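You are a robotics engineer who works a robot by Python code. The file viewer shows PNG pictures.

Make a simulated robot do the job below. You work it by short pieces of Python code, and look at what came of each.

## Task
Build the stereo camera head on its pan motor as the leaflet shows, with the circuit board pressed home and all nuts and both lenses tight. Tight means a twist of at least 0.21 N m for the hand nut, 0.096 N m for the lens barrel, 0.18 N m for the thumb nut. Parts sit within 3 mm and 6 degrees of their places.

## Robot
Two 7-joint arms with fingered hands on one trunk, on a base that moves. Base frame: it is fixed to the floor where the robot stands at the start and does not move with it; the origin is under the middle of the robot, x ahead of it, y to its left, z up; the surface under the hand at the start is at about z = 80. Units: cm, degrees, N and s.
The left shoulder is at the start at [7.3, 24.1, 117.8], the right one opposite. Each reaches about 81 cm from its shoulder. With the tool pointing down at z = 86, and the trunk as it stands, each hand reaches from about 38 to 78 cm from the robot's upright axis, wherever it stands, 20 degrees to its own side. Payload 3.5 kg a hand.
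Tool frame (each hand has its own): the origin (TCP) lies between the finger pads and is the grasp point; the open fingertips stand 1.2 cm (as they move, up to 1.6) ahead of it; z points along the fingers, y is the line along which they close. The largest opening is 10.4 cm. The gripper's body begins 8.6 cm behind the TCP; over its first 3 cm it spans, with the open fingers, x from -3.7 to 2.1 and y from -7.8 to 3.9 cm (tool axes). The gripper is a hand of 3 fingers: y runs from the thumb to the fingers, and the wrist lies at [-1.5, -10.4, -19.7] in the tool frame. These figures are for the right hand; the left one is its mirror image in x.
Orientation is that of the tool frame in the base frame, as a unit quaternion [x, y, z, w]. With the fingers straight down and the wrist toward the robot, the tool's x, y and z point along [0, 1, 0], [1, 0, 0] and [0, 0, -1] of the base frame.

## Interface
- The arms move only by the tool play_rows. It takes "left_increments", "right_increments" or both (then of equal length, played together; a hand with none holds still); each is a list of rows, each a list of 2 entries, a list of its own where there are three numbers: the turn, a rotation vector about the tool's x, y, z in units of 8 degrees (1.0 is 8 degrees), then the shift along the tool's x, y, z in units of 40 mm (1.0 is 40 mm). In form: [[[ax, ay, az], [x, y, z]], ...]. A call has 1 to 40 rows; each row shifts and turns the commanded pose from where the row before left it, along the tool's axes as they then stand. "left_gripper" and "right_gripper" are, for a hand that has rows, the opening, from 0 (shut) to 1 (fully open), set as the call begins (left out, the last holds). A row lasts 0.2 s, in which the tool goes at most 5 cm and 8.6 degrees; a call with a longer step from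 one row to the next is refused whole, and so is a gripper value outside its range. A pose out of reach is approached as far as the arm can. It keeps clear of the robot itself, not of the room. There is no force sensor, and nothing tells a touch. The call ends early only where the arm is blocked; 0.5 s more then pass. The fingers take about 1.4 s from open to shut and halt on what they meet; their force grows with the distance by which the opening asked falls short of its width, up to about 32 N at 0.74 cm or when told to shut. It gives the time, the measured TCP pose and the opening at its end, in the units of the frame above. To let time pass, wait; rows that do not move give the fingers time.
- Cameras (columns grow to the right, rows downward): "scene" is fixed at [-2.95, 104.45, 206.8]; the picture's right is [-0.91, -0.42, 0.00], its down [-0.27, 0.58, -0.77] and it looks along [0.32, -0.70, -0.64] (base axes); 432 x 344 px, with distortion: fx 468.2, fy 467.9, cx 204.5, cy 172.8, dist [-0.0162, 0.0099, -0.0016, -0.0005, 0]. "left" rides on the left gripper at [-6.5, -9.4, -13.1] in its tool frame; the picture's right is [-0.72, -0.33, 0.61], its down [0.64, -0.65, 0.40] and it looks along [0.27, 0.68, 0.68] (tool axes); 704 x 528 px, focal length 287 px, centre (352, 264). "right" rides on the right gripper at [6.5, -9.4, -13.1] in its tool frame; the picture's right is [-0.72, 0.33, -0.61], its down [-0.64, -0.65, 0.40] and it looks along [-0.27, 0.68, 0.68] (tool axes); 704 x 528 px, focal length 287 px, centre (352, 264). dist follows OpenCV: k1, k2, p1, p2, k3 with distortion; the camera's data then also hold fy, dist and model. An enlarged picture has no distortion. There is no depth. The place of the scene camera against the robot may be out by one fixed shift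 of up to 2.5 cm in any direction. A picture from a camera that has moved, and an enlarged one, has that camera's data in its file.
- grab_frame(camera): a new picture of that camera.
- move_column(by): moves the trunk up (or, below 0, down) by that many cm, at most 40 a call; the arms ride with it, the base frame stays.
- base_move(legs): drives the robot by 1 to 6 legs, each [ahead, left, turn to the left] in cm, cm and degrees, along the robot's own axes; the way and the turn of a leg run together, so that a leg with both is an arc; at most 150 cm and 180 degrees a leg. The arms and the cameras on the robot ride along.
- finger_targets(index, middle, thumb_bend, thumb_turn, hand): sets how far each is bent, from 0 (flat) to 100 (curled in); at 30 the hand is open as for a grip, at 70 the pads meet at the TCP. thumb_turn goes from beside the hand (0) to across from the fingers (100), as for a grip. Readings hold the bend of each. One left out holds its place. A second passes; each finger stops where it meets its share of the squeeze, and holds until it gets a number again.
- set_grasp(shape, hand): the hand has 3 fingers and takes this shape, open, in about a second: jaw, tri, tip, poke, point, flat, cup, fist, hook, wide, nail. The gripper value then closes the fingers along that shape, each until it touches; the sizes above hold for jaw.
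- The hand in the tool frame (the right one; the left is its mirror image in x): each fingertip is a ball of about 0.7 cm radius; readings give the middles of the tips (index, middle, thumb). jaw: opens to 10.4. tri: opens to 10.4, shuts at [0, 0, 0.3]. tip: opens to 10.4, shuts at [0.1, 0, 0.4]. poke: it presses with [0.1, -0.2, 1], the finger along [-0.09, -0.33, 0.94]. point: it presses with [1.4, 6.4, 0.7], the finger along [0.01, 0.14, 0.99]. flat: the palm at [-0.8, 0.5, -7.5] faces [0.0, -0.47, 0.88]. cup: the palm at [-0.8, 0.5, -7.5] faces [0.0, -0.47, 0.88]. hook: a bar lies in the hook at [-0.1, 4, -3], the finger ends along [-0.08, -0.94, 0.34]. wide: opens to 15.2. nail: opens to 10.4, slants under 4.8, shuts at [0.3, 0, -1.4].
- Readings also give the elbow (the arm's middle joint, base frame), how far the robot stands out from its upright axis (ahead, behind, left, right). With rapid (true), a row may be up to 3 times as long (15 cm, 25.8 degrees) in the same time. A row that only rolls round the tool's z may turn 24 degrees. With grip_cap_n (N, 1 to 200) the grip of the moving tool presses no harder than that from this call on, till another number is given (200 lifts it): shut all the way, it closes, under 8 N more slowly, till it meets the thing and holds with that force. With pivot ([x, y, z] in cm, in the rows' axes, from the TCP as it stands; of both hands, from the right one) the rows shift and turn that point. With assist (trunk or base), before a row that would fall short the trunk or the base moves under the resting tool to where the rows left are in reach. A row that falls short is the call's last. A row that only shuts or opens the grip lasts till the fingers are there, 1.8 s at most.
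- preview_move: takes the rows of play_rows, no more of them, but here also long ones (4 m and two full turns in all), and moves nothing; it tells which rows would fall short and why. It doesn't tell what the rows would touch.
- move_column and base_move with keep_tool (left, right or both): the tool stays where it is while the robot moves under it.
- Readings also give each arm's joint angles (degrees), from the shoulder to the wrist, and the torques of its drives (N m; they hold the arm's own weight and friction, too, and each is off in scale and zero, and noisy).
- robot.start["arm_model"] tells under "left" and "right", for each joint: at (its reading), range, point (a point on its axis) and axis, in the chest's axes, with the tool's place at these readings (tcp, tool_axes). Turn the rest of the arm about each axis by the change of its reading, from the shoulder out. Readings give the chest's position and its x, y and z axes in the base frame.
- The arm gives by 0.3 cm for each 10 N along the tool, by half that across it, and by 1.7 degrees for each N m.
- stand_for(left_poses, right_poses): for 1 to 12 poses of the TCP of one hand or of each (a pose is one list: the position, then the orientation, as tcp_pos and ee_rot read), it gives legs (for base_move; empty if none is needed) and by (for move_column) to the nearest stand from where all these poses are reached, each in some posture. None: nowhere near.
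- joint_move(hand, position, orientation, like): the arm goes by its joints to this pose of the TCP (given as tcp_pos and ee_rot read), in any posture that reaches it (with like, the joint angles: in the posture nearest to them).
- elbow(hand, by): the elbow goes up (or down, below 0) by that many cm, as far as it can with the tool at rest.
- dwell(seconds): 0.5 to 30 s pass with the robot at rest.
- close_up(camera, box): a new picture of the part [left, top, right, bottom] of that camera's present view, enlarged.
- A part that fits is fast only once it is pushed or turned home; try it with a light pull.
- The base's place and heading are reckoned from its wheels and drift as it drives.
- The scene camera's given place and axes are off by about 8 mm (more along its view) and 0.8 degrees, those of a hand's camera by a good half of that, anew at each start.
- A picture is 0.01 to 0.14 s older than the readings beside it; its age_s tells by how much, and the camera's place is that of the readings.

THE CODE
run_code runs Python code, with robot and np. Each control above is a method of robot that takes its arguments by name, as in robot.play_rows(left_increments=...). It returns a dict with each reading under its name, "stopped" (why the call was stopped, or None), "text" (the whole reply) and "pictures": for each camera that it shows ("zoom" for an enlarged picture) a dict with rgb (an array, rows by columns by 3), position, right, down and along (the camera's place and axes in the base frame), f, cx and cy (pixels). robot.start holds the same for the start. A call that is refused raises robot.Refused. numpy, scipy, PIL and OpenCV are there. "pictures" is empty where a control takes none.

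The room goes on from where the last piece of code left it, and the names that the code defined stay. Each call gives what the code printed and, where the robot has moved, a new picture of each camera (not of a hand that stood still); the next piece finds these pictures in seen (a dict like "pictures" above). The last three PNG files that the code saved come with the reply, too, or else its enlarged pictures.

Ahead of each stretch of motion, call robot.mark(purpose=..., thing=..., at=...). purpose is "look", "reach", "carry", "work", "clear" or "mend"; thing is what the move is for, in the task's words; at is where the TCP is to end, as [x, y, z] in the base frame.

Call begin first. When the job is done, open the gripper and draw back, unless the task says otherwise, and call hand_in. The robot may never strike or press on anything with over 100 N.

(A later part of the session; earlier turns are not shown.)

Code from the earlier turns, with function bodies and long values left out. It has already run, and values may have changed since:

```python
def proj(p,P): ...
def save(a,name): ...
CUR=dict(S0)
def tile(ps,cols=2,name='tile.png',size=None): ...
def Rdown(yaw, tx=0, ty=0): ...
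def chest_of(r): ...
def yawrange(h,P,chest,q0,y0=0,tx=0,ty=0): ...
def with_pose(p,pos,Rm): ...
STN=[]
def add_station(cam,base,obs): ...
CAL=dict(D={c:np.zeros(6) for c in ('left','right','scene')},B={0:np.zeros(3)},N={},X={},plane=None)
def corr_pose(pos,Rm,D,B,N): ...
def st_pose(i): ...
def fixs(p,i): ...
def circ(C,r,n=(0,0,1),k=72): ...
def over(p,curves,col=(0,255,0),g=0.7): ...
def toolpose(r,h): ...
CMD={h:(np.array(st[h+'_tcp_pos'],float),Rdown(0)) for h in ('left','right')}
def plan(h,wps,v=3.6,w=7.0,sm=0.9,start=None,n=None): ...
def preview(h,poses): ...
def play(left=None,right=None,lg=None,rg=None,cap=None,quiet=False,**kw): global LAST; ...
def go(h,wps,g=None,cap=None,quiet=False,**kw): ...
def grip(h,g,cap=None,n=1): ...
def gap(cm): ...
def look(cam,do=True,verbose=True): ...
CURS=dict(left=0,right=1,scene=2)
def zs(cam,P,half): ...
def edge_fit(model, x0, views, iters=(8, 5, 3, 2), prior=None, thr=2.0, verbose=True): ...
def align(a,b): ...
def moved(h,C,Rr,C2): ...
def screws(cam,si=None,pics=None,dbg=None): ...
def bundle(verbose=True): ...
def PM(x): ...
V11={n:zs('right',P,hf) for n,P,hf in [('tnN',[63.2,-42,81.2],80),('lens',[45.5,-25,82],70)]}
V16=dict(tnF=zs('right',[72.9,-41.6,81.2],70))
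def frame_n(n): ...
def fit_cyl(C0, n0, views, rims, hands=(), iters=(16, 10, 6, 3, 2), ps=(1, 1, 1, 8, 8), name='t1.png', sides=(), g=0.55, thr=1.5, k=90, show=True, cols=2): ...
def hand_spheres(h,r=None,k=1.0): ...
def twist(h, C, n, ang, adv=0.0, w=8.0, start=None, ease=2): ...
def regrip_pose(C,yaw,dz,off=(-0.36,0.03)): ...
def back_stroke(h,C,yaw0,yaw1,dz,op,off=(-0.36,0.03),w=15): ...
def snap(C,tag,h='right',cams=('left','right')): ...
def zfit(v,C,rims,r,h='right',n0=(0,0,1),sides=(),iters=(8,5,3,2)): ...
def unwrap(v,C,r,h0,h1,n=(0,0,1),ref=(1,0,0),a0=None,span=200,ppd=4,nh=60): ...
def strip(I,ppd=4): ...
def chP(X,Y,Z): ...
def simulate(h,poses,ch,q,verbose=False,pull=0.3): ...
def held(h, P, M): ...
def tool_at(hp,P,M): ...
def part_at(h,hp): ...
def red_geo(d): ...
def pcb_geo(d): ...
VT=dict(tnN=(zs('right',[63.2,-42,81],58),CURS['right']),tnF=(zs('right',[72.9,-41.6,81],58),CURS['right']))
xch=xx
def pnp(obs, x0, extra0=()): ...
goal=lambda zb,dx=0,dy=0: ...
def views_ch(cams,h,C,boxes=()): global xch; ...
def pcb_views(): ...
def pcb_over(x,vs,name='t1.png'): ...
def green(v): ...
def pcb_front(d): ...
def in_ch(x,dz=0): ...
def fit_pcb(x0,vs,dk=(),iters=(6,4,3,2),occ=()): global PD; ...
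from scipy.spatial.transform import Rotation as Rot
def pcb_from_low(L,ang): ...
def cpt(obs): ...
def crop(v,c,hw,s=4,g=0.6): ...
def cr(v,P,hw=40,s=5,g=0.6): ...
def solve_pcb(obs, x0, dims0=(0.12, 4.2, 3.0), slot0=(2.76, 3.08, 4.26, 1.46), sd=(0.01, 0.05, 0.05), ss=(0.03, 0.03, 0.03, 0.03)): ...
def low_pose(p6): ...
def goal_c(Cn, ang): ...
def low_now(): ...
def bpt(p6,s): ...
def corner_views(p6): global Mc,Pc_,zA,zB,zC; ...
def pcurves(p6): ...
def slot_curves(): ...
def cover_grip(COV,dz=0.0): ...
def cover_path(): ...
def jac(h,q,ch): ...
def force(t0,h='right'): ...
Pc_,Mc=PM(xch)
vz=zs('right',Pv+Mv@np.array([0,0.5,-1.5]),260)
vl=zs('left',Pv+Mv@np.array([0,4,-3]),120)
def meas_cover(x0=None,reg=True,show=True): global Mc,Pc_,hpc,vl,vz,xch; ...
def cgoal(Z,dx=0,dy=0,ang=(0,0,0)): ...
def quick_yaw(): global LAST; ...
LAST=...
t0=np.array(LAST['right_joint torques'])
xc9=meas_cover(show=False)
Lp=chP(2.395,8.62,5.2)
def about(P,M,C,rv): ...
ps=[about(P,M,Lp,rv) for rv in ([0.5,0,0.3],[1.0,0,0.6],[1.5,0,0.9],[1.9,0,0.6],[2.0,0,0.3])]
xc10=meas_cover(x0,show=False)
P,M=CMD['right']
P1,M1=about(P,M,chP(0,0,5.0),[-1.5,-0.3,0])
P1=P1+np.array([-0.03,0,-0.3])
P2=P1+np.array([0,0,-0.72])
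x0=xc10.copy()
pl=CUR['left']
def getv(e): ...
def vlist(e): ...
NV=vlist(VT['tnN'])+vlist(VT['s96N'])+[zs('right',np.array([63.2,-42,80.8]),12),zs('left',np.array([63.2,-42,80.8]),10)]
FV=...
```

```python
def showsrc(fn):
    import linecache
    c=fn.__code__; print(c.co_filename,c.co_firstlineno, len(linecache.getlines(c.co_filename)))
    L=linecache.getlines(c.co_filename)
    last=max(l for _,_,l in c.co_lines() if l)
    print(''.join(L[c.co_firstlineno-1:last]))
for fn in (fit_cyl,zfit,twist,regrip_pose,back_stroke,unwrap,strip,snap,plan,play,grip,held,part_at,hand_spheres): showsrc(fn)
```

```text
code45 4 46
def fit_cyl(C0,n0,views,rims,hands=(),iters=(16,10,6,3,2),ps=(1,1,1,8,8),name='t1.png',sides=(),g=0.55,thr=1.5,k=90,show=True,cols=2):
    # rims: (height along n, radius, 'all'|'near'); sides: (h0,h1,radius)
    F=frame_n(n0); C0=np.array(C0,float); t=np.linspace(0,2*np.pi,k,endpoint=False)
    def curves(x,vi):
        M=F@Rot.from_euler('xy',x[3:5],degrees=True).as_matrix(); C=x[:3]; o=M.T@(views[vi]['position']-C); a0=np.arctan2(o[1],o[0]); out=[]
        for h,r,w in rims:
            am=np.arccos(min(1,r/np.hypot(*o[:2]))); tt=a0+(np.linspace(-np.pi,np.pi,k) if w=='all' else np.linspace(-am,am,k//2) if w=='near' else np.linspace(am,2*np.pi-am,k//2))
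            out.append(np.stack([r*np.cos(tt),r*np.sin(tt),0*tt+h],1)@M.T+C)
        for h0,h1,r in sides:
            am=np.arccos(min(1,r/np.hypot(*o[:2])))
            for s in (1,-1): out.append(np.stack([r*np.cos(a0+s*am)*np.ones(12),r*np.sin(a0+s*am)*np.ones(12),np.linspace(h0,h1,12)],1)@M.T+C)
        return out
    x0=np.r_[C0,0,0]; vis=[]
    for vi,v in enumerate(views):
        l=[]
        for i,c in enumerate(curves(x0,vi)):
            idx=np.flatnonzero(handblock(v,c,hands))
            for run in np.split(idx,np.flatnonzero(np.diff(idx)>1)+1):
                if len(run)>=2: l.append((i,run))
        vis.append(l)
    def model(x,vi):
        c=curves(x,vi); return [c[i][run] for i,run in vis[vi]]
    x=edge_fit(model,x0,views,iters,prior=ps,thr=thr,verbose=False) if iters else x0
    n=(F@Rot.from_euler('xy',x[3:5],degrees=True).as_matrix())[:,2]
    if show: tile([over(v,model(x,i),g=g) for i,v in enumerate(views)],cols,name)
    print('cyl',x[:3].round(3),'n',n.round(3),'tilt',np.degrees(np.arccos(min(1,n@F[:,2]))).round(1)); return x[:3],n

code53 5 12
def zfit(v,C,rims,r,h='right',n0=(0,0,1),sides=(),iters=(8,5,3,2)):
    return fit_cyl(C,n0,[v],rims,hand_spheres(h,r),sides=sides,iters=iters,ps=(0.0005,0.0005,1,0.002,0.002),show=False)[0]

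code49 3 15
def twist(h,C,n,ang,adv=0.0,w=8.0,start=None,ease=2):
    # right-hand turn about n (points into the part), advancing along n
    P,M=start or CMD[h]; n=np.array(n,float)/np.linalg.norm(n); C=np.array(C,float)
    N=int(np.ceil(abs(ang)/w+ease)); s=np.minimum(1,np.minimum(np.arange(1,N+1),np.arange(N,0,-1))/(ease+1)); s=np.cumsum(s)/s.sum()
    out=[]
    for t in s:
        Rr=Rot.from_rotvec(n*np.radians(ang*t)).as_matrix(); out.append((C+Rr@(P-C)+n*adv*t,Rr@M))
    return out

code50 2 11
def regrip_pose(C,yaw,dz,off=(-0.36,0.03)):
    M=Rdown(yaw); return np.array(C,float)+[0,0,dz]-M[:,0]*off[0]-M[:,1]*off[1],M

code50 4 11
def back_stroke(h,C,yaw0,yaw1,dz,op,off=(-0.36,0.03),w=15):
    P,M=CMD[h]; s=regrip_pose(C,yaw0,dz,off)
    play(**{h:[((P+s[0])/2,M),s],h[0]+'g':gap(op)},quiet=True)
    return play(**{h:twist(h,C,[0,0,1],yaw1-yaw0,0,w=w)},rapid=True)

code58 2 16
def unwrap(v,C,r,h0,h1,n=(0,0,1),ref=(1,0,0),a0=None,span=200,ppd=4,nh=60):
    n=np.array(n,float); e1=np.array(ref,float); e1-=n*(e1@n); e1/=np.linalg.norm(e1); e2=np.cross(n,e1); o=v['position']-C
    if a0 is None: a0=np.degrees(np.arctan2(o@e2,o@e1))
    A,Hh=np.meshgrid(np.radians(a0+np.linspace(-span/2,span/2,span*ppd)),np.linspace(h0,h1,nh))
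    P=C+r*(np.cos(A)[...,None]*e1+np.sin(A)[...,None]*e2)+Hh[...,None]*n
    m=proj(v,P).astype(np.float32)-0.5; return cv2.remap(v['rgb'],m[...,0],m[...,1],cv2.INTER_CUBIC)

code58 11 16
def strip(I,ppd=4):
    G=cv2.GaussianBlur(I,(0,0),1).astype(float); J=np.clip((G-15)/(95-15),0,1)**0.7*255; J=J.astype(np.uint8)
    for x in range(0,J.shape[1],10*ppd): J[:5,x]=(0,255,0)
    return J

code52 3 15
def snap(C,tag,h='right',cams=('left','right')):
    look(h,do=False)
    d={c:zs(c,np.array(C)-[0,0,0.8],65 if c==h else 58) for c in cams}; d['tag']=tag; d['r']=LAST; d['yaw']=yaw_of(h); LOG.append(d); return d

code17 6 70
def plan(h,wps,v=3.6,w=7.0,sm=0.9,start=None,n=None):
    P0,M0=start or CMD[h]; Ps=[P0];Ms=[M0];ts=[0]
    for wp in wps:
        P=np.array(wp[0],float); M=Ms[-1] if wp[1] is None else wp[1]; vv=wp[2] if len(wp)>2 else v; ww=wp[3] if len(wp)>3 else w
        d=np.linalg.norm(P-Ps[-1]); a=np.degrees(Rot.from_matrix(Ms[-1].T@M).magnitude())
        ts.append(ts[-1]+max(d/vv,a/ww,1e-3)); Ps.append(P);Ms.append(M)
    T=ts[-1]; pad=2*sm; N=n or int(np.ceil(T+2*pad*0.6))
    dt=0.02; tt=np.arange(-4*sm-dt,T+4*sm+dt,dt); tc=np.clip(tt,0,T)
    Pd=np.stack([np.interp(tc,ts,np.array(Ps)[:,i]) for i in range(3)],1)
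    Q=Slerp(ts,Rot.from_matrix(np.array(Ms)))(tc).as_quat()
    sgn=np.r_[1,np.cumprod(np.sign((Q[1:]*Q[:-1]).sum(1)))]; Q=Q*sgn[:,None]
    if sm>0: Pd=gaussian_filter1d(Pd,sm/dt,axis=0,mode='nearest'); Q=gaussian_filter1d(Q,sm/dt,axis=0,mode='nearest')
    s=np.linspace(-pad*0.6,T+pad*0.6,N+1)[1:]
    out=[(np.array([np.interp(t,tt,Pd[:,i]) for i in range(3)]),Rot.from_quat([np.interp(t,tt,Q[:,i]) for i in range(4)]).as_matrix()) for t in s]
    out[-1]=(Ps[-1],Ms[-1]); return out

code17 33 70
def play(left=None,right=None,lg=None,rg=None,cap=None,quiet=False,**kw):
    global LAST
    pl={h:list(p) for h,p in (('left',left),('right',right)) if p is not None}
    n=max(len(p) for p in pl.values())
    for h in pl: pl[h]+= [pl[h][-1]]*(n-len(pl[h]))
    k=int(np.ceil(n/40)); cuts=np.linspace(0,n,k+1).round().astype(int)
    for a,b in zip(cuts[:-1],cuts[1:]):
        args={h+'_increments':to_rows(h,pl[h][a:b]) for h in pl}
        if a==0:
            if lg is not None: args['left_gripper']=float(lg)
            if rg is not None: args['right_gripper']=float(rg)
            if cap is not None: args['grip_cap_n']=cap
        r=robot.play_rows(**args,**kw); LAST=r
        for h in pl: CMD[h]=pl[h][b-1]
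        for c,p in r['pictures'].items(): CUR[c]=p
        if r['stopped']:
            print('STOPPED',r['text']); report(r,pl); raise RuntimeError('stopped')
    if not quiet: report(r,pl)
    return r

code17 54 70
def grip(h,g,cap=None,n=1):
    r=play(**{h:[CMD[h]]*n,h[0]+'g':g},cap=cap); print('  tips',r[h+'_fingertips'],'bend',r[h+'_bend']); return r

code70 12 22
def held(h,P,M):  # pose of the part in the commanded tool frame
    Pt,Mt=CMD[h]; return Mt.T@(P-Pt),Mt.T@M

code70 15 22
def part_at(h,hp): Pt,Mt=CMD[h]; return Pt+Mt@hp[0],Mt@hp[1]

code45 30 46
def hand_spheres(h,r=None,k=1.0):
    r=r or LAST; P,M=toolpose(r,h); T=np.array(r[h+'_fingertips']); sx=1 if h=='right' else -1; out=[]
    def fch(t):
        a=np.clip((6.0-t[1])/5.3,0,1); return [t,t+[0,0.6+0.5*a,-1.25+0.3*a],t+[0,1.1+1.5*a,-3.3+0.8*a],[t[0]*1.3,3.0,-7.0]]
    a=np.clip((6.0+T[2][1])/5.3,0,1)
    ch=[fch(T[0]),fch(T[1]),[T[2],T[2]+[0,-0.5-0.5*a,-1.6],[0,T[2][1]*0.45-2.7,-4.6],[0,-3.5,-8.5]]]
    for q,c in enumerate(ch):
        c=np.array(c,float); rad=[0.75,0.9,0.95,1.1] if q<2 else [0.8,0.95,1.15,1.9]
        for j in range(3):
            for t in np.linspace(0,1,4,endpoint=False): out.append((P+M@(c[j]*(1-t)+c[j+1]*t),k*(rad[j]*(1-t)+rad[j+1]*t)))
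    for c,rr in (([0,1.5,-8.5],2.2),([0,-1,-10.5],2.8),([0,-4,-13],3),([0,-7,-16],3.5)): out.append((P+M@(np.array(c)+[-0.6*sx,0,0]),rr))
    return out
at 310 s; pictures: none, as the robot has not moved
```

```python
def fit_lathe(C0,views,rimf,d0,prior,iters=(25,14,8,4,2),name='t1.png',n0=(0,0,1),k=90,cols=3,size=None,hands=()):
    # x = C(3), dims ; rimf(d)-> rims,sides
    F=frame_n(n0)
    def curves(x,vi):
        C=x[:3]; o=F.T@(views[vi]['position']-C); a0=np.arctan2(o[1],o[0]); out=[]
        rims,sides=rimf(x[3:])
        for h,r,w in rims:
            am=np.arccos(min(1,r/np.hypot(*o[:2]))); tt=a0+(np.linspace(-np.pi,np.pi,k) if w=='all' else np.linspace(-am,am,k//2) if w=='near' else np.linspace(am,2*np.pi-am,k//2))
            out.append(np.stack([r*np.cos(tt),r*np.sin(tt),0*tt+h],1)@F.T+C)
        for h0,h1,r in sides:
            am=np.arccos(min(1,r/np.hypot(*o[:2])))
            for s in (1,-1): out.append(np.stack([r*np.cos(a0+s*am)*np.ones(12),r*np.sin(a0+s*am)*np.ones(12),np.linspace(h0,h1,12)],1)@F.T+C)
        return out
    x0=np.r_[C0,d0]
    x=edge_fit(curves,x0,views,iters,prior=prior,thr=1.5,verbose=False) if iters else x0
    tile([over(v,curves(x,i),g=0.7) for i,v in enumerate(views)],cols,name,size=size)
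    print(np.round(x,3)); return x
nutf=lambda d: ([(0,d[0]-0.04,'far'),(-d[1],d[0]-0.02,'near'),(0,d[2],'all')],[(-0.05,-d[1]+0.03,d[0])])
xn=fit_lathe([63.2,-42,81.27],NV[:3],nutf,[1.25,0.95,0.3],(1,1,1,0.2,0.2,0.1),name='t1.png',size=(600,450))
xf_=fit_lathe([72.9,-41.57,81.27],[FV[0],FV[1],FV[3]],nutf,[1.25,0.95,0.3],(1,1,1,0.2,0.2,0.1),name='t2.png',size=(600,450))
```

```text
[ 63.132 -41.832  81.268   1.265   0.877   0.336]
[ 72.781 -41.503  81.217   1.277   0.869   0.335]
at 310 s; pictures: t1.png, t2.png
```

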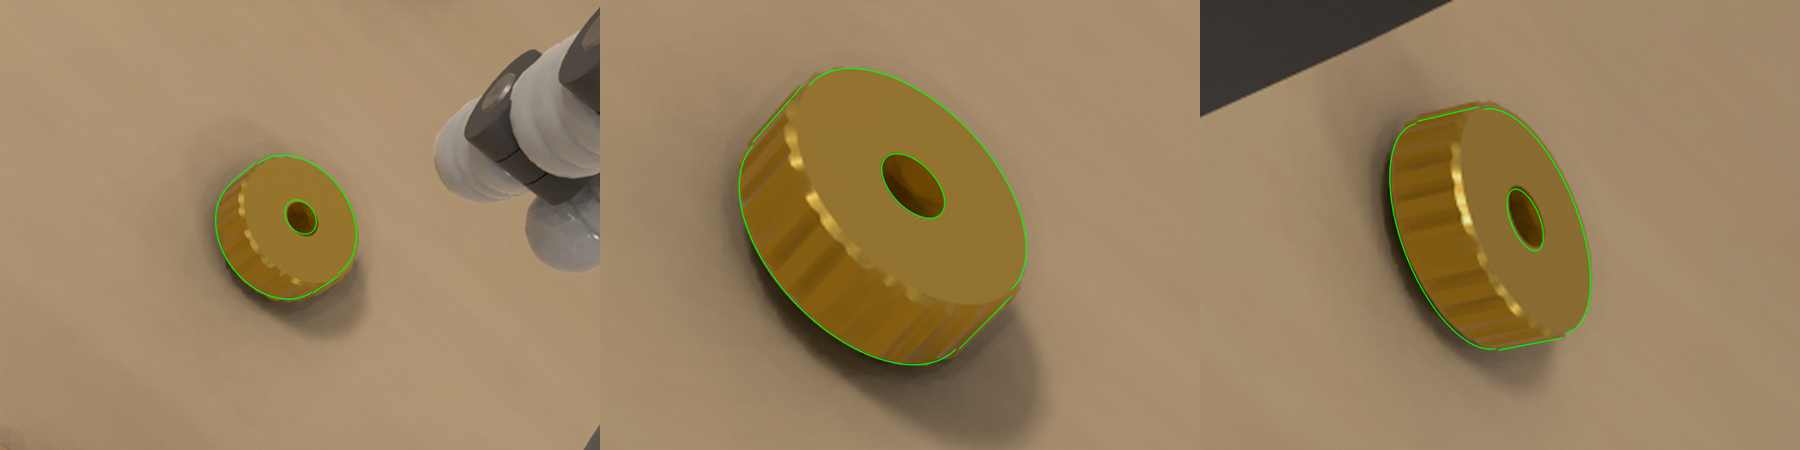

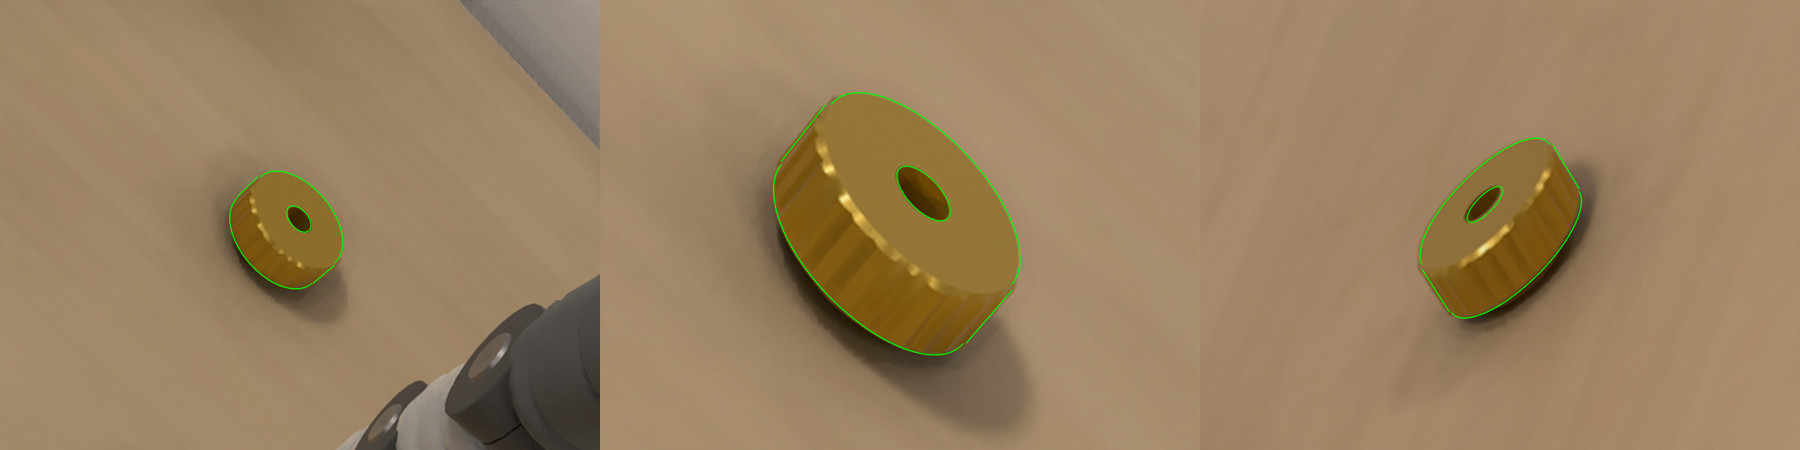

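```python
showsrc(yawrange); showsrc(simulate); showsrc(gap); print(Rdown(30,0,0))
ch=chest_of(LAST); q=np.array(LAST['right_joint angles'])
for s in (1,-1):
    print(s,yawrange('right',chP(2.395,s*8.62,5.9),ch,q,0))
print('near',yawrange('right',np.array([63.13,-41.83,81.4]),ch,q,0))
print('far',yawrange('right',np.array([72.78,-41.5,81.4]),ch,q,0))
```

```text
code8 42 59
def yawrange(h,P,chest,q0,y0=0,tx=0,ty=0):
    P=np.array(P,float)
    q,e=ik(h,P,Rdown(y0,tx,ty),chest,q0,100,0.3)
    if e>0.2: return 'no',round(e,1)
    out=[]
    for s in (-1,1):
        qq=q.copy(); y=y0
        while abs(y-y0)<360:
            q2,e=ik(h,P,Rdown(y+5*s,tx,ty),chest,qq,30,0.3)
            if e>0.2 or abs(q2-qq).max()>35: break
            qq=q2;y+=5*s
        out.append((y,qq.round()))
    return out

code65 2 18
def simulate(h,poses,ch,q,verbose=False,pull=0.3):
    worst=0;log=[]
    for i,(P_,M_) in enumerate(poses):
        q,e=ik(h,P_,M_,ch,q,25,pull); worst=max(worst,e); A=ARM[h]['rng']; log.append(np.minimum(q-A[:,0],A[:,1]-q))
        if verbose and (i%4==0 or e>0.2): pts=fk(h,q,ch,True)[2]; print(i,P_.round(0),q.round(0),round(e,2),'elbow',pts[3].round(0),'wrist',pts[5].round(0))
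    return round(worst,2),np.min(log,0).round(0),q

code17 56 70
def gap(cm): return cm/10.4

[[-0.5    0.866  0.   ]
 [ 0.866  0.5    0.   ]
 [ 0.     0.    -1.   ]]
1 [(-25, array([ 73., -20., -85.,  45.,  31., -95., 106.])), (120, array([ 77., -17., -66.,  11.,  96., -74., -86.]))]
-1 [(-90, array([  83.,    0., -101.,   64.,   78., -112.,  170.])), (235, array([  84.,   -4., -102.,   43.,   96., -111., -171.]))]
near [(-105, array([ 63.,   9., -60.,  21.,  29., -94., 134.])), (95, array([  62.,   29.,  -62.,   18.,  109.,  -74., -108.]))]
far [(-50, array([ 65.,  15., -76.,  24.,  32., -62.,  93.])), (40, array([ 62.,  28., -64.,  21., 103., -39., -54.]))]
at 310 s; pictures: none, as the robot has not moved
```

```python
def campose(h,P,M):
    sx=1 if h=='right' else -1
    o=P+M@np.array([6.5*sx,-9.4,-13.1]); rt=M@np.array([-0.72,0.33*sx,-0.61*sx]); dn=M@np.array([-0.64*sx,-0.65,0.40]); al=M@np.array([-0.27*sx,0.68,0.68])
    return dict(position=o,right=rt,down=dn,along=al,f=287.,cx=352.,cy=264.)
PL,ML=CMD['left']
for yw,tx in ((-50,0),(-56,0),(-60,0),(-65,0)):
    c=campose('left',PL,Rdown(yw,tx,0)); print(yw,np.round(c['position'],1),[np.round(proj(c,chP(2.4,s*8.62,z))).tolist() for s in (-1,1) for z in (4.3,8)])
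for rv in ([6,0,0],[-6,0,0],[0,6,0],[0,-6,0],[-8,0,4]):
    c=campose('left',PL,ML@Rot.from_rotvec(np.radians(rv)).as_matrix()); print(rv,np.round(c['position'],1),[np.round(proj(c,chP(2.4,s*8.62,z))).tolist() for s in (-1,1) for z in (4.3,8)])
```

```text
-50 [ 41.   22.  110.1] [[462.0, 11.0], [449.0, -24.0], [429.0, 130.0], [411.0, 100.0]]
-56 [ 41.4  23.2 110.1] [[429.0, 32.0], [415.0, 1.0], [409.0, 139.0], [390.0, 111.0]]
-60 [ 41.7  23.9 110.1] [[410.0, 45.0], [395.0, 16.0], [397.0, 145.0], [377.0, 118.0]]
-65 [ 42.1  24.8 110.1] [[388.0, 61.0], [372.0, 35.0], [383.0, 153.0], [362.0, 128.0]]
[6, 0, 0] [ 41.9  20.9 111. ] [[450.0, -16.0], [438.0, -57.0], [419.0, 116.0], [401.0, 84.0]]
[-6, 0, 0] [ 40.1  23.  109. ] [[473.0, 35.0], [460.0, 4.0], [439.0, 144.0], [420.0, 114.0]]
[0, 6, 0] [ 40.   21.2 109.3] [[456.0, -17.0], [439.0, -54.0], [427.0, 116.0], [404.0, 86.0]]
[0, -6, 0] [ 42.1  22.9 110.7] [[464.0, 38.0], [456.0, 4.0], [430.0, 144.0], [416.0, 113.0]]
[-8, 0, 4] [ 40.2  24.1 108.6] [[456.0, 55.0], [442.0, 27.0], [430.0, 153.0], [410.0, 126.0]]
at 310 s; pictures: none, as the robot has not moved
```

```python
NUTN=np.array([63.13,-41.83,81.25]); NUTF=np.array([72.78,-41.50,81.25]); RN=1.28
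def nut_grip(C,yaw,dz): return regrip_pose(C,yaw,dz,off=(-0.15,0.0))
P,M=CMD['right']
robot.mark(purpose='clear',thing='cover',at=[float(v) for v in P+np.array([0,0,3.5])])
Pn=P+np.array([0,0,0.3])
r=play(right=[(Pn,M),(Pn,M),(Pn+np.array([0,0,0.5]),M),(Pn+np.array([0,0,1.6]),M)],rg=gap(3.7),quiet=True)
G1=nut_grip(NUTN,70,3.6); G0=nut_grip(NUTN,70,0.2)
robot.mark(purpose='reach',thing='thumb nut',at=[float(v) for v in G0[0]])
ps=plan('right',[(Pn+np.array([0.5,-1,4.2]),Rdown(0),2.5,6),(np.array([55,-24,96.5]),Rdown(28),3.6,6.5),(G1[0]+np.array([-1,2.5,3.0]),Rdown(62),3.6,6.5),(G1[0],G1[1],2.0,5)])
print(len(ps),preview('right',ps+[G0]))
ML2=Rdown(-62)@Rot.from_rotvec(np.radians([0,-4,0])).as_matrix()
pl_=plan('left',[(PL,ML2,1,1.5)])
```

```text
15 every row is in reach
right fingertips at the last pose, as now bent (base frame): [[63.4, -39.2, 81.0], [64.9, -39.9, 81.0], [62.2, -44.3, 81.1]]
at 311 s; pictures: scene, right
```

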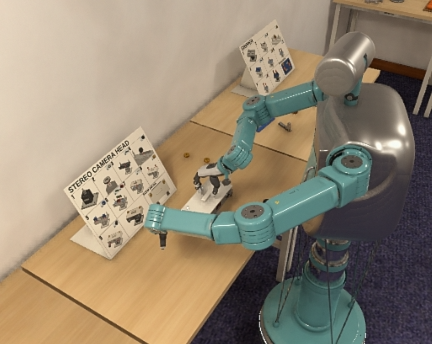

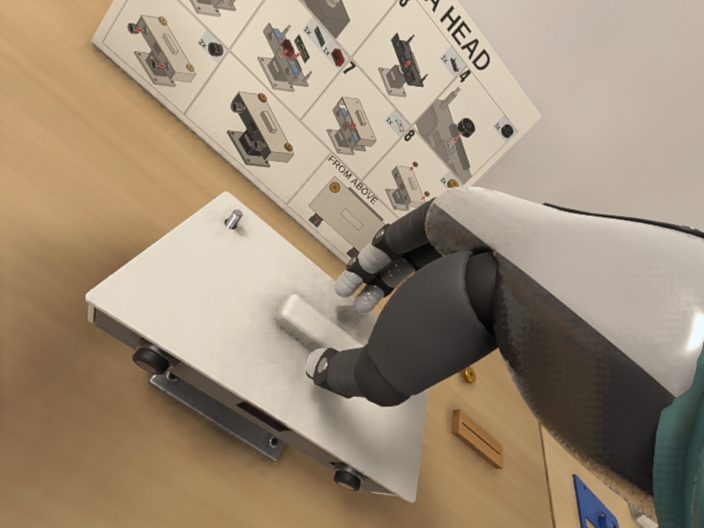

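```python
r=play(right=ps,left=pl_)
for c in ('left','right'):
    look(c,do=False); screws(c)
bundle(False)
NR=[(0,RN-0.04,'far'),(-0.875,RN-0.02,'near'),(0,0.335,'all')]; NS=[(-0.05,-0.85,RN)]
va=zs('right',NUTN-[0,0,0.4],50)
C,n=fit_cyl(NUTN,(0,0,1),[va],NR,hand_spheres('right'),sides=NS,iters=(30,16,8,4,2),ps=(1,1,0.002,0.002,0.002),name='t1.png')
C2,n=fit_cyl(C,(0,0,1),[va],NR,hand_spheres('right'),sides=NS,iters=(8,4,2),ps=(1,1,1,0.002,0.002),show=False)
print(NUTN)
```

```text
left t 314.6 P [51.76 19.03 96.8 ] err [-0.24  0.03 -0.2 ] ang [ 0.11 -0.19  0.27] gap 4.75 q [86, 35, -97, 43, 132, -70, -79] stop None
right t 314.6 P [ 63.05 -41.88  84.76] err [ 0.06 -0.1  -0.09] ang [ 0.05 -0.36 -0.04] gap 3.77 q [63, 52, -82, 63, 117, -44, -66] stop None
station 114 left 44
station 115 right 98
cyl [ 63.223 -42.003  81.25 ] n [0. 0. 1.] tilt 0.0
cyl [ 63.287 -41.957  81.131] n [ 0. -0.  1.] tilt 0.0
[ 63.13 -41.83  81.25]
at 315 s; pictures: scene, right, left, t1.png
```

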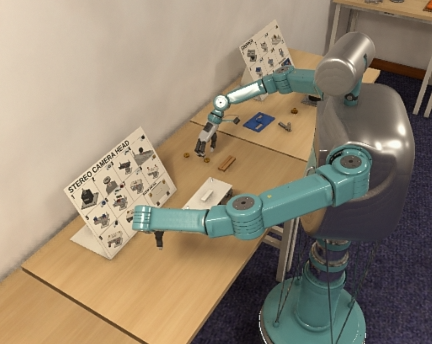

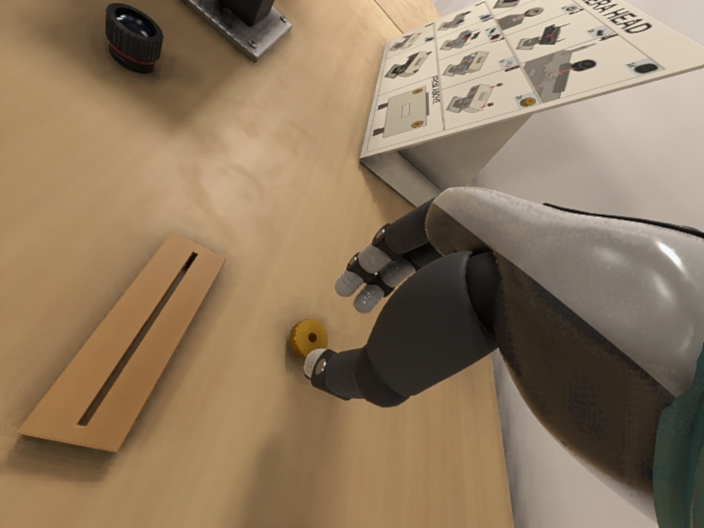

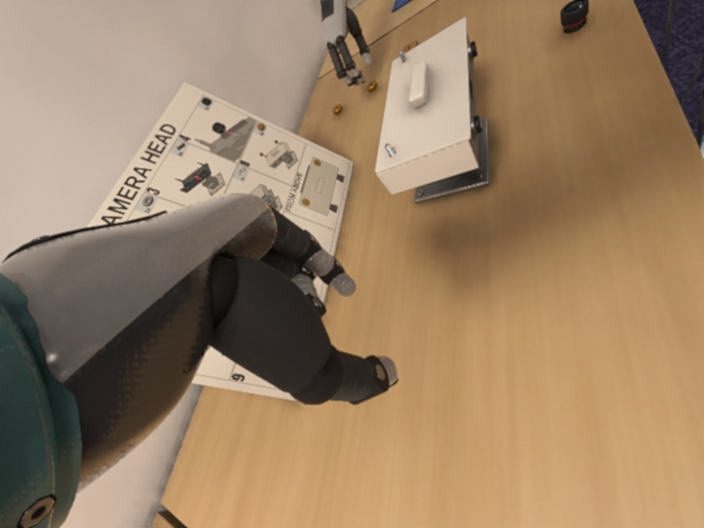

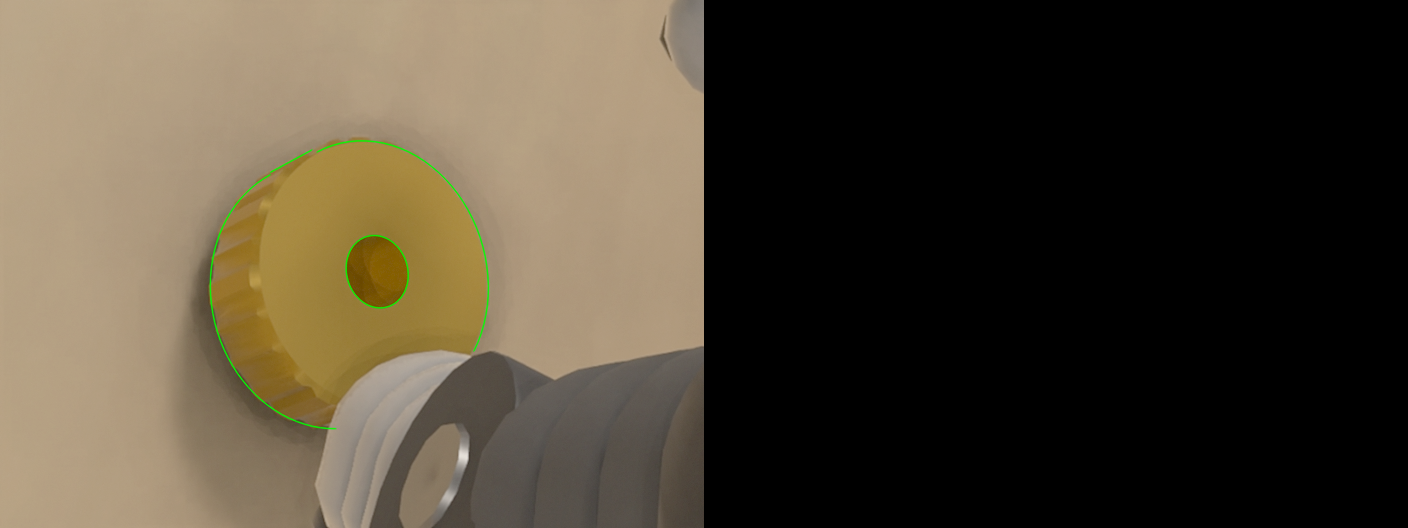

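```python
showsrc(fixs); showsrc(zs); showsrc(look)
vb=zs('left',NUTN-[0,0,0.4],9)
C,n=fit_cyl(C,(0,0,1),[va,vb],NR,hand_spheres('right'),sides=NS,iters=(12,8,4,2),ps=(1,1,1,0.002,0.002),name='t1.png')
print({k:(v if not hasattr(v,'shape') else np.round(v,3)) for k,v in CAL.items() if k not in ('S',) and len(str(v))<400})
```

```text
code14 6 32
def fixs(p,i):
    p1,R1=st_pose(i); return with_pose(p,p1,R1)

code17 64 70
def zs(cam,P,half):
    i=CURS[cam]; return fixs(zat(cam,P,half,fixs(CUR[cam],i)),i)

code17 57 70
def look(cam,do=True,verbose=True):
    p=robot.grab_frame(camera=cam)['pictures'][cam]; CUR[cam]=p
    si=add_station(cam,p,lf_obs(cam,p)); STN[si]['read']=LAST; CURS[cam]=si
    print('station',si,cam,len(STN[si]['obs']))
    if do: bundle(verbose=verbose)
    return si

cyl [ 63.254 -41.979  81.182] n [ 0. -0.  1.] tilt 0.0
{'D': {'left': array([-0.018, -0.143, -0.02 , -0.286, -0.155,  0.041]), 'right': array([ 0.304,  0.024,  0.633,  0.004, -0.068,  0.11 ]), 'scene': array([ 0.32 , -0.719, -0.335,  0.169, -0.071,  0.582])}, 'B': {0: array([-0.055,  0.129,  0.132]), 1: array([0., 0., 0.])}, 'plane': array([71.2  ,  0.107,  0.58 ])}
at 315 s; pictures: t1.png
```

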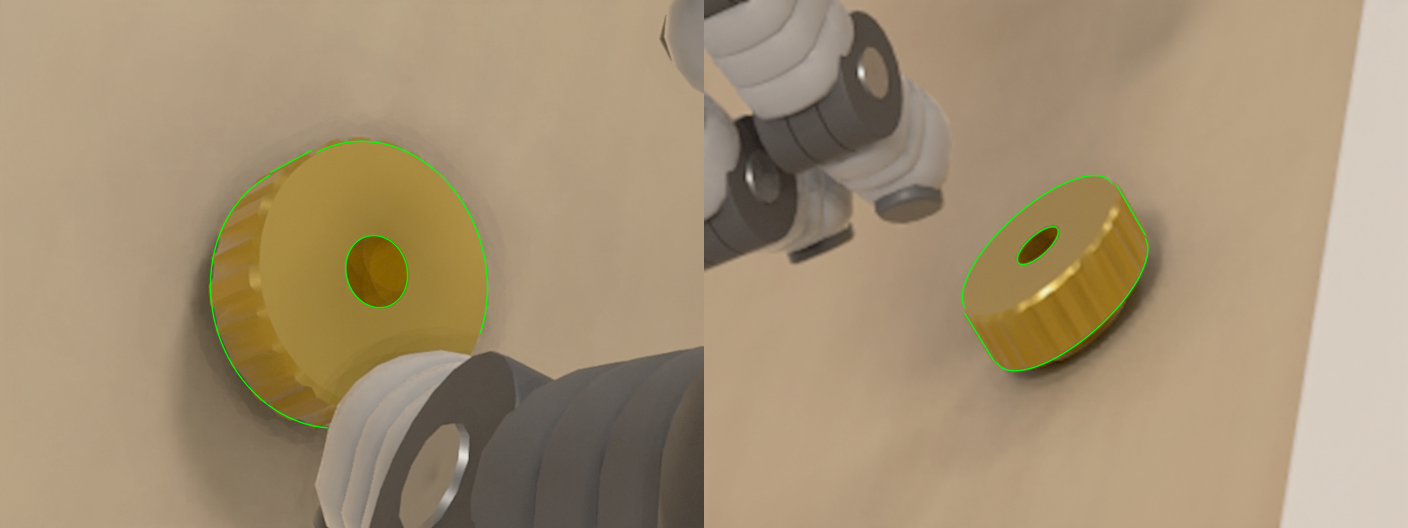

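```python
showsrc(st_pose); showsrc(with_pose); showsrc(add_station); showsrc(bundle)
```

```text
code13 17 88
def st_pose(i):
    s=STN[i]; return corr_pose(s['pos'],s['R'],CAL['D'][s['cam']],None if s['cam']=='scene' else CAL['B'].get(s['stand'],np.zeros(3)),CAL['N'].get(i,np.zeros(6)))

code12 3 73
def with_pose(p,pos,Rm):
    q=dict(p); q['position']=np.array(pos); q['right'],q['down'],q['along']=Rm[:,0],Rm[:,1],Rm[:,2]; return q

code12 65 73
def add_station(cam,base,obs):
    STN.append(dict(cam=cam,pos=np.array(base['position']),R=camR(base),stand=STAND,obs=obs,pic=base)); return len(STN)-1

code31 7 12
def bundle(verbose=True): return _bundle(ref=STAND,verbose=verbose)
at 315 s; pictures: none, as the robot has not moved
```

```python
def to_read(h,C,n=None):
    # a point in the registered world -> the frame in which this hand's present readings hold
    i=CURS[h]; s=STN[i]
    p1,R1=st_pose(i); p0,R0=corr_pose(s['pos'],s['R'],CAL['D'][h],np.zeros(3),np.zeros(6))
    Cr=p0+R0@(R1.T@(np.array(C)-p1))
    return Cr if n is None else (Cr,R0@R1.T@np.array(n))
Cr=to_read('right',C); print(Cr,C)
def cmd_err(h): return toolpose(LAST,h)[0]-CMD[h][0]
print(cmd_err('right'))
G0=nut_grip(Cr,70,0.27); G0=(G0[0]-np.array([0.04,-0.07,0]),G0[1])
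t0=np.array(LAST['right_joint torques'])
r=go('right',[(G0[0]+np.array([0,0,1.3]),G0[1],1.2,3),(G0[0],G0[1],0.5,3)],g=gap(3.2),cap=10)
print(force(t0),LAST['right_fingertips'])
look('right',do=False); screws('right'); bundle(False)
va=zs('right',C-[0,0,0.2],55); vb=zs('left',C+[0,0,0.3],12)
tile([va,vb],2,'t1.png')
Pt,Mt=toolpose(LAST,'right'); print('nut in tool',Mt.T@(to_read('right',C)-Pt))
```

```text
[ 63.226 -41.93   81.122] [ 63.254 -41.979  81.182]
[ 0.061 -0.101 -0.09 ]
right t 316.2 P [ 63.17 -41.91  81.34] err [ 0.12 -0.1  -0.05] ang [-0.06 -0.34 -0.04] gap 3.3 q [59, 48, -79, 55, 119, -43, -72] stop None
[-0.3 -0.2  0.9] [[0.57, 2.19, 0.35], [-0.99, 2.3, 0.38], [0.02, -2.47, 0.31]]
station 116 right 77
nut in tool [-0.235 -0.036  0.105]
at 316 s; pictures: scene, right, t1.png
```

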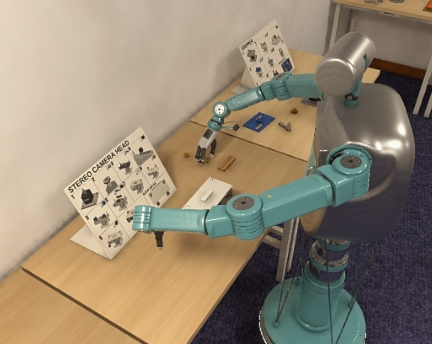

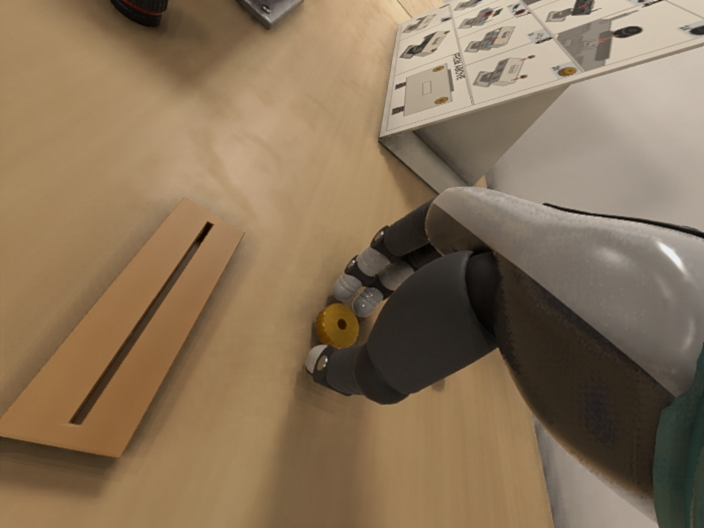

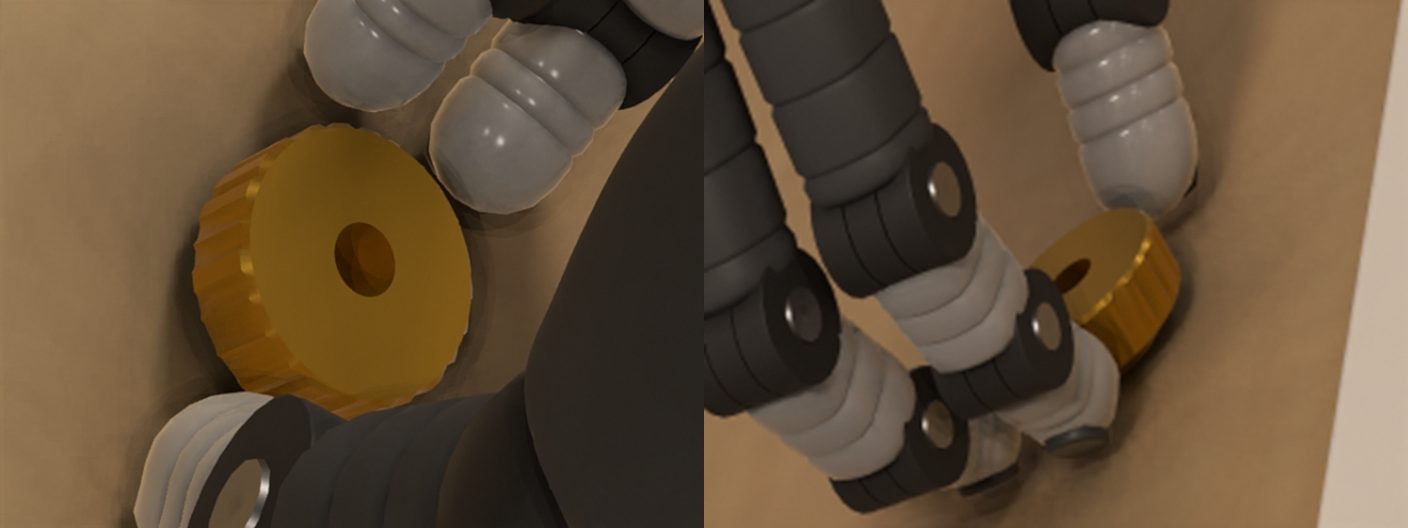

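```python
P,M=CMD['right']; P1=P+M@np.array([-0.07,0,0.12])
r=play(right=[(P1,M),(P1,M)],quiet=True); print(force(t0),cmd_err('right'))
r=grip('right',0.0,cap=10); print(force(t0))
POST={s:chP(2.395,s*8.62,5.53) for s in (1,-1)}
robot.mark(purpose='carry',thing='thumb nut',at=[float(v) for v in POST[-1]+np.array([0,0,0.6])])
r=go('right',[(P1+np.array([0,0,0.6]),M,0.4,2),(P1+np.array([0,0,2.0]),M,0.8,2)])
print(LAST['right_fingertips'])
def meas_nut(C0,n0=(0,0,1),cams=('right','left'),reg=True,iters=(20,12,8,4,2),name='t1.png',ps=(1,1,1,8,8)):
    global NVW
    if reg:
        for c in cams: look(c,do=False); screws(c)
        bundle(False)
    NVW=[zs(c,np.array(C0)-[0,0,0.4],max(9,950/np.linalg.norm(CUR[c]['position']-C0))) for c in cams]
    return fit_cyl(C0,n0,NVW,NR,hand_spheres('right'),sides=NS,iters=iters,ps=ps,name=name)
Cn,nn=meas_nut(C+np.array([0,0,1.95]))
Pt,Mt=toolpose(LAST,'right'); a,b=to_read('right',Cn,nn); print('nut in tool',Mt.T@(a-Pt),Mt.T@b)
```

```text
[-0.8  0.1 -0.3] [ 0.089 -0.007 -0.032]
right t 317.7 P [ 63.13 -41.95  81.2 ] err [ 0.02 -0.12 -0.07] ang [ 0.05 -0.36 -0.04] gap 1.74 q [58, 48, -79, 55, 119, -43, -72] stop None
  tips [[0.62, 1.55, 0.42], [-1.04, 1.5, 0.32], [0.05, -1.98, 0.29]] bend [63.0, 64.0, 62.0, 100.0]
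[-1.9 -2.2  2.4]
right t 319.6 P [ 63.12 -41.86  83.15] err [ 0.01 -0.03 -0.12] ang [-0.06 -0.34 -0.04] gap 2.02 q [62, 50, -83, 59, 120, -43, -69] stop None
[[0.57, 1.51, 0.28], [-1.04, 1.5, 0.32], [0.07, -1.74, 0.16]]
station 117 right 91
station 118 left 44
cyl [ 63.306 -42.147  83.142] n [ 0.068 -0.009  0.998] tilt 3.9
nut in tool [-0.271 -0.277  0.039] [-0.074  0.015 -0.997]
at 320 s; pictures: scene, right, t1.png
```

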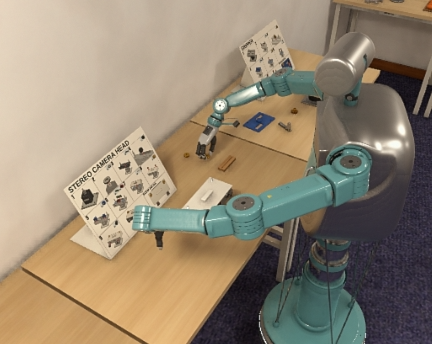

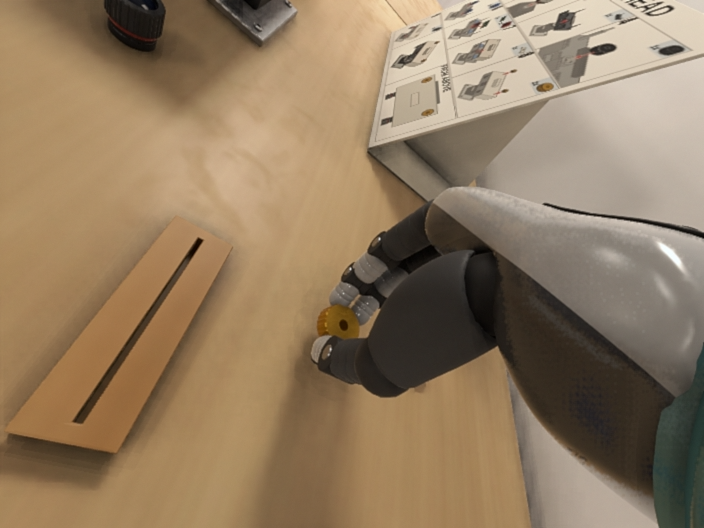

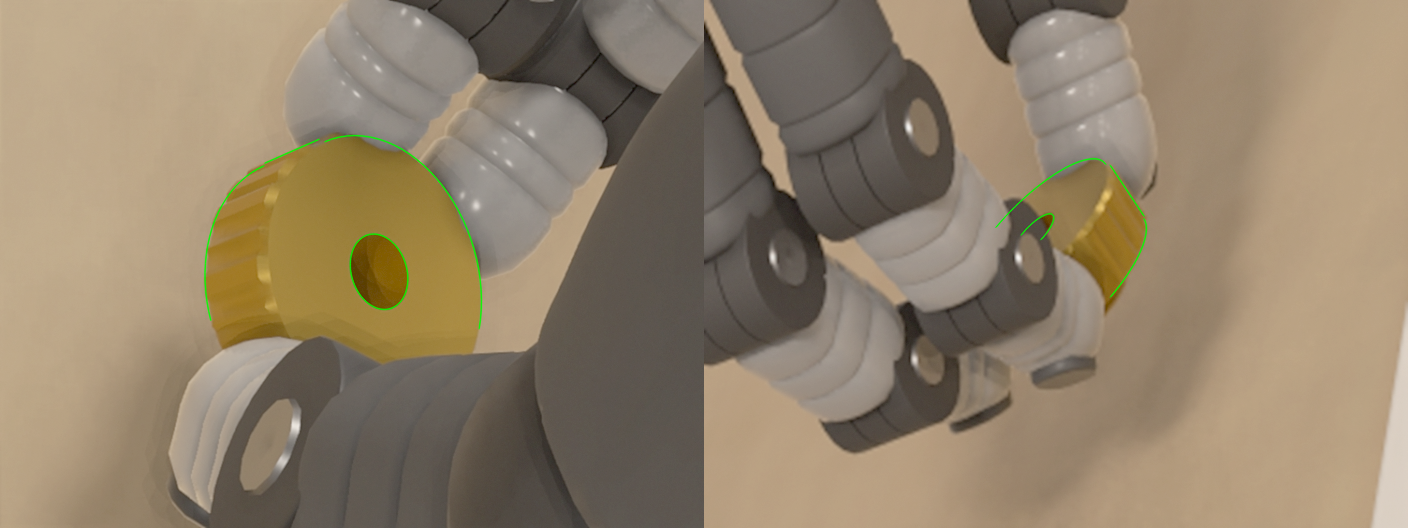

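```python
showsrc(align); showsrc(moved)
def nut_hp(Cn,nn,h='right'):
    P,M=CMD[h]; return M.T@(Cn-P),M.T@nn
def nut_pose(hn,Ctop,yaw,n=(0,0,1)):
    M=Rdown(yaw); M=align(M@hn[1],np.array(n,float))@M
    return np.array(Ctop)-M@hn[0],M
hn=nut_hp(Cn,nn); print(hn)
P,M=CMD['right']
gA=nut_pose(hn,POST[-1]+[0,0,3.6],188); gB=nut_pose(hn,POST[-1]+[0,0,1.75],194)
wp=[(P+np.array([-1,1,4.0]),Rdown(85),2.4,7.5),(np.array([57,-33,94.5]),Rdown(125),3.0,7.5),(np.array([52.5,-22.5,97.2]),Rdown(165),3.0,7.5),(gA[0],gA[1],2.5,7.5),(gB[0],gB[1],0.8,4)]
ps=plan('right',wp); print(len(ps),preview('right',ps))
print(simulate('right',ps+twist('right',POST[-1],[0,0,-1],280,0,w=10,start=ps[-1]),chest_of(LAST),np.array(LAST['right_joint angles']),verbose=True))
```

```text
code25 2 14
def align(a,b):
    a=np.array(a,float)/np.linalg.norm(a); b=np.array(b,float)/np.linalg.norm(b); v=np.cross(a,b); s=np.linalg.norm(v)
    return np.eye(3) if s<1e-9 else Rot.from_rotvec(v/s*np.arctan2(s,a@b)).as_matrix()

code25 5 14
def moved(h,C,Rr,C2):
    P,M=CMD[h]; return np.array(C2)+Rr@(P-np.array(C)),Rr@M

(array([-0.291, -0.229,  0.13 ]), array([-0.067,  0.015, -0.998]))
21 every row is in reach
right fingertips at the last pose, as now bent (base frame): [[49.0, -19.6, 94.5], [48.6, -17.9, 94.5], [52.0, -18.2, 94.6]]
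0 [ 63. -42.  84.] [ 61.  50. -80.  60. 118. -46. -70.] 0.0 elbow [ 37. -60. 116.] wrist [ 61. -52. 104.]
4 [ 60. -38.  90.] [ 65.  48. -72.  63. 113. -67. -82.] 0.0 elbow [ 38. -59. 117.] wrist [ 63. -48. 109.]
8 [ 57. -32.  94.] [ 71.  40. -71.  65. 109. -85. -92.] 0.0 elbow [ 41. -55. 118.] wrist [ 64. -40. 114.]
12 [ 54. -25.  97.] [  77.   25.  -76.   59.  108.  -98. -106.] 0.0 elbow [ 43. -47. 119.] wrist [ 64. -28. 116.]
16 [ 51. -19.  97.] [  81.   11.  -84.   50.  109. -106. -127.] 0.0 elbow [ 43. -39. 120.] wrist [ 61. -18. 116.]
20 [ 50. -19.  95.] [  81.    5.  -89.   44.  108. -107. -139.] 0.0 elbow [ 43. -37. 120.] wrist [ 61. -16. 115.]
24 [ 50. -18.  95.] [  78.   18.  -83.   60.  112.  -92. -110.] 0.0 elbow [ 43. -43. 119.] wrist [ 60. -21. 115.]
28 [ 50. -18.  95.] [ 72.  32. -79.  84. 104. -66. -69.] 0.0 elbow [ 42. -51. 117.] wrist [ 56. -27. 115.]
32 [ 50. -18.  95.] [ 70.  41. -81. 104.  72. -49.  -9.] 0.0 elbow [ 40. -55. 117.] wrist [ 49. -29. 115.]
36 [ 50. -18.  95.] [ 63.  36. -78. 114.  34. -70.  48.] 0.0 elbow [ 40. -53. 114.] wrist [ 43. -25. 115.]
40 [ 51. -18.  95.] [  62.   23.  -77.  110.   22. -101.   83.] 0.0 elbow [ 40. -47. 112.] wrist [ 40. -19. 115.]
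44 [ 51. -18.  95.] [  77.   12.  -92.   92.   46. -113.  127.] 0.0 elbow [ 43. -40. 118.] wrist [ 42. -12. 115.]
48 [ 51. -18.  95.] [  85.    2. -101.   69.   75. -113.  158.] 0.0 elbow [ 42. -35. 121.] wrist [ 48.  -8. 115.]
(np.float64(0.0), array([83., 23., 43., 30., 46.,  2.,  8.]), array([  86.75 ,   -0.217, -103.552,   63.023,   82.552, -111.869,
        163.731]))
at 320 s; pictures: scene
```

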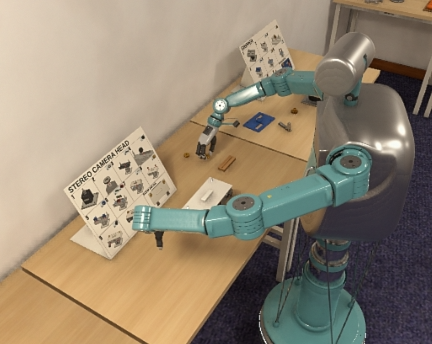

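```python
r=play(right=ps)
print(LAST['right_fingertips'])
P,M=CMD['right']
Cn,nn=meas_nut(P+M@hn[0],M@hn[1])
print('rel post',Cn-POST[-1])
def postc(s): return [circ(chP(2.395,s*8.62,z),rr) for z,rr in ((4.27,0.365),(5.41,0.3),(5.53,0.18))]
w=[zs(c,POST[-1]+[0,0,0.2],1500/np.linalg.norm(CUR[c]['position']-POST[-1])) for c in ('right','left')]
tile([over(v,postc(-1)) for v in w],2,'t2.png')
```

```text
right t 324.0 P [ 50.26 -18.66  94.94] err [-0.   -0.05  0.  ] ang [ 0.1  -0.07 -0.11] gap 2.04 q [82, 6, -90, 44, 109, -106, -139] stop None
[[0.57, 1.51, 0.28], [-1.04, 1.5, 0.32], [0.09, -1.88, 0.27]]
station 119 right 0
station 120 left 44
cyl [ 50.403 -18.372  94.712] n [0.289 0.051 0.956] tilt 17.1
rel post [-0.008 -0.105  1.637]
at 324 s; pictures: scene, right, t1.png, t2.png
```

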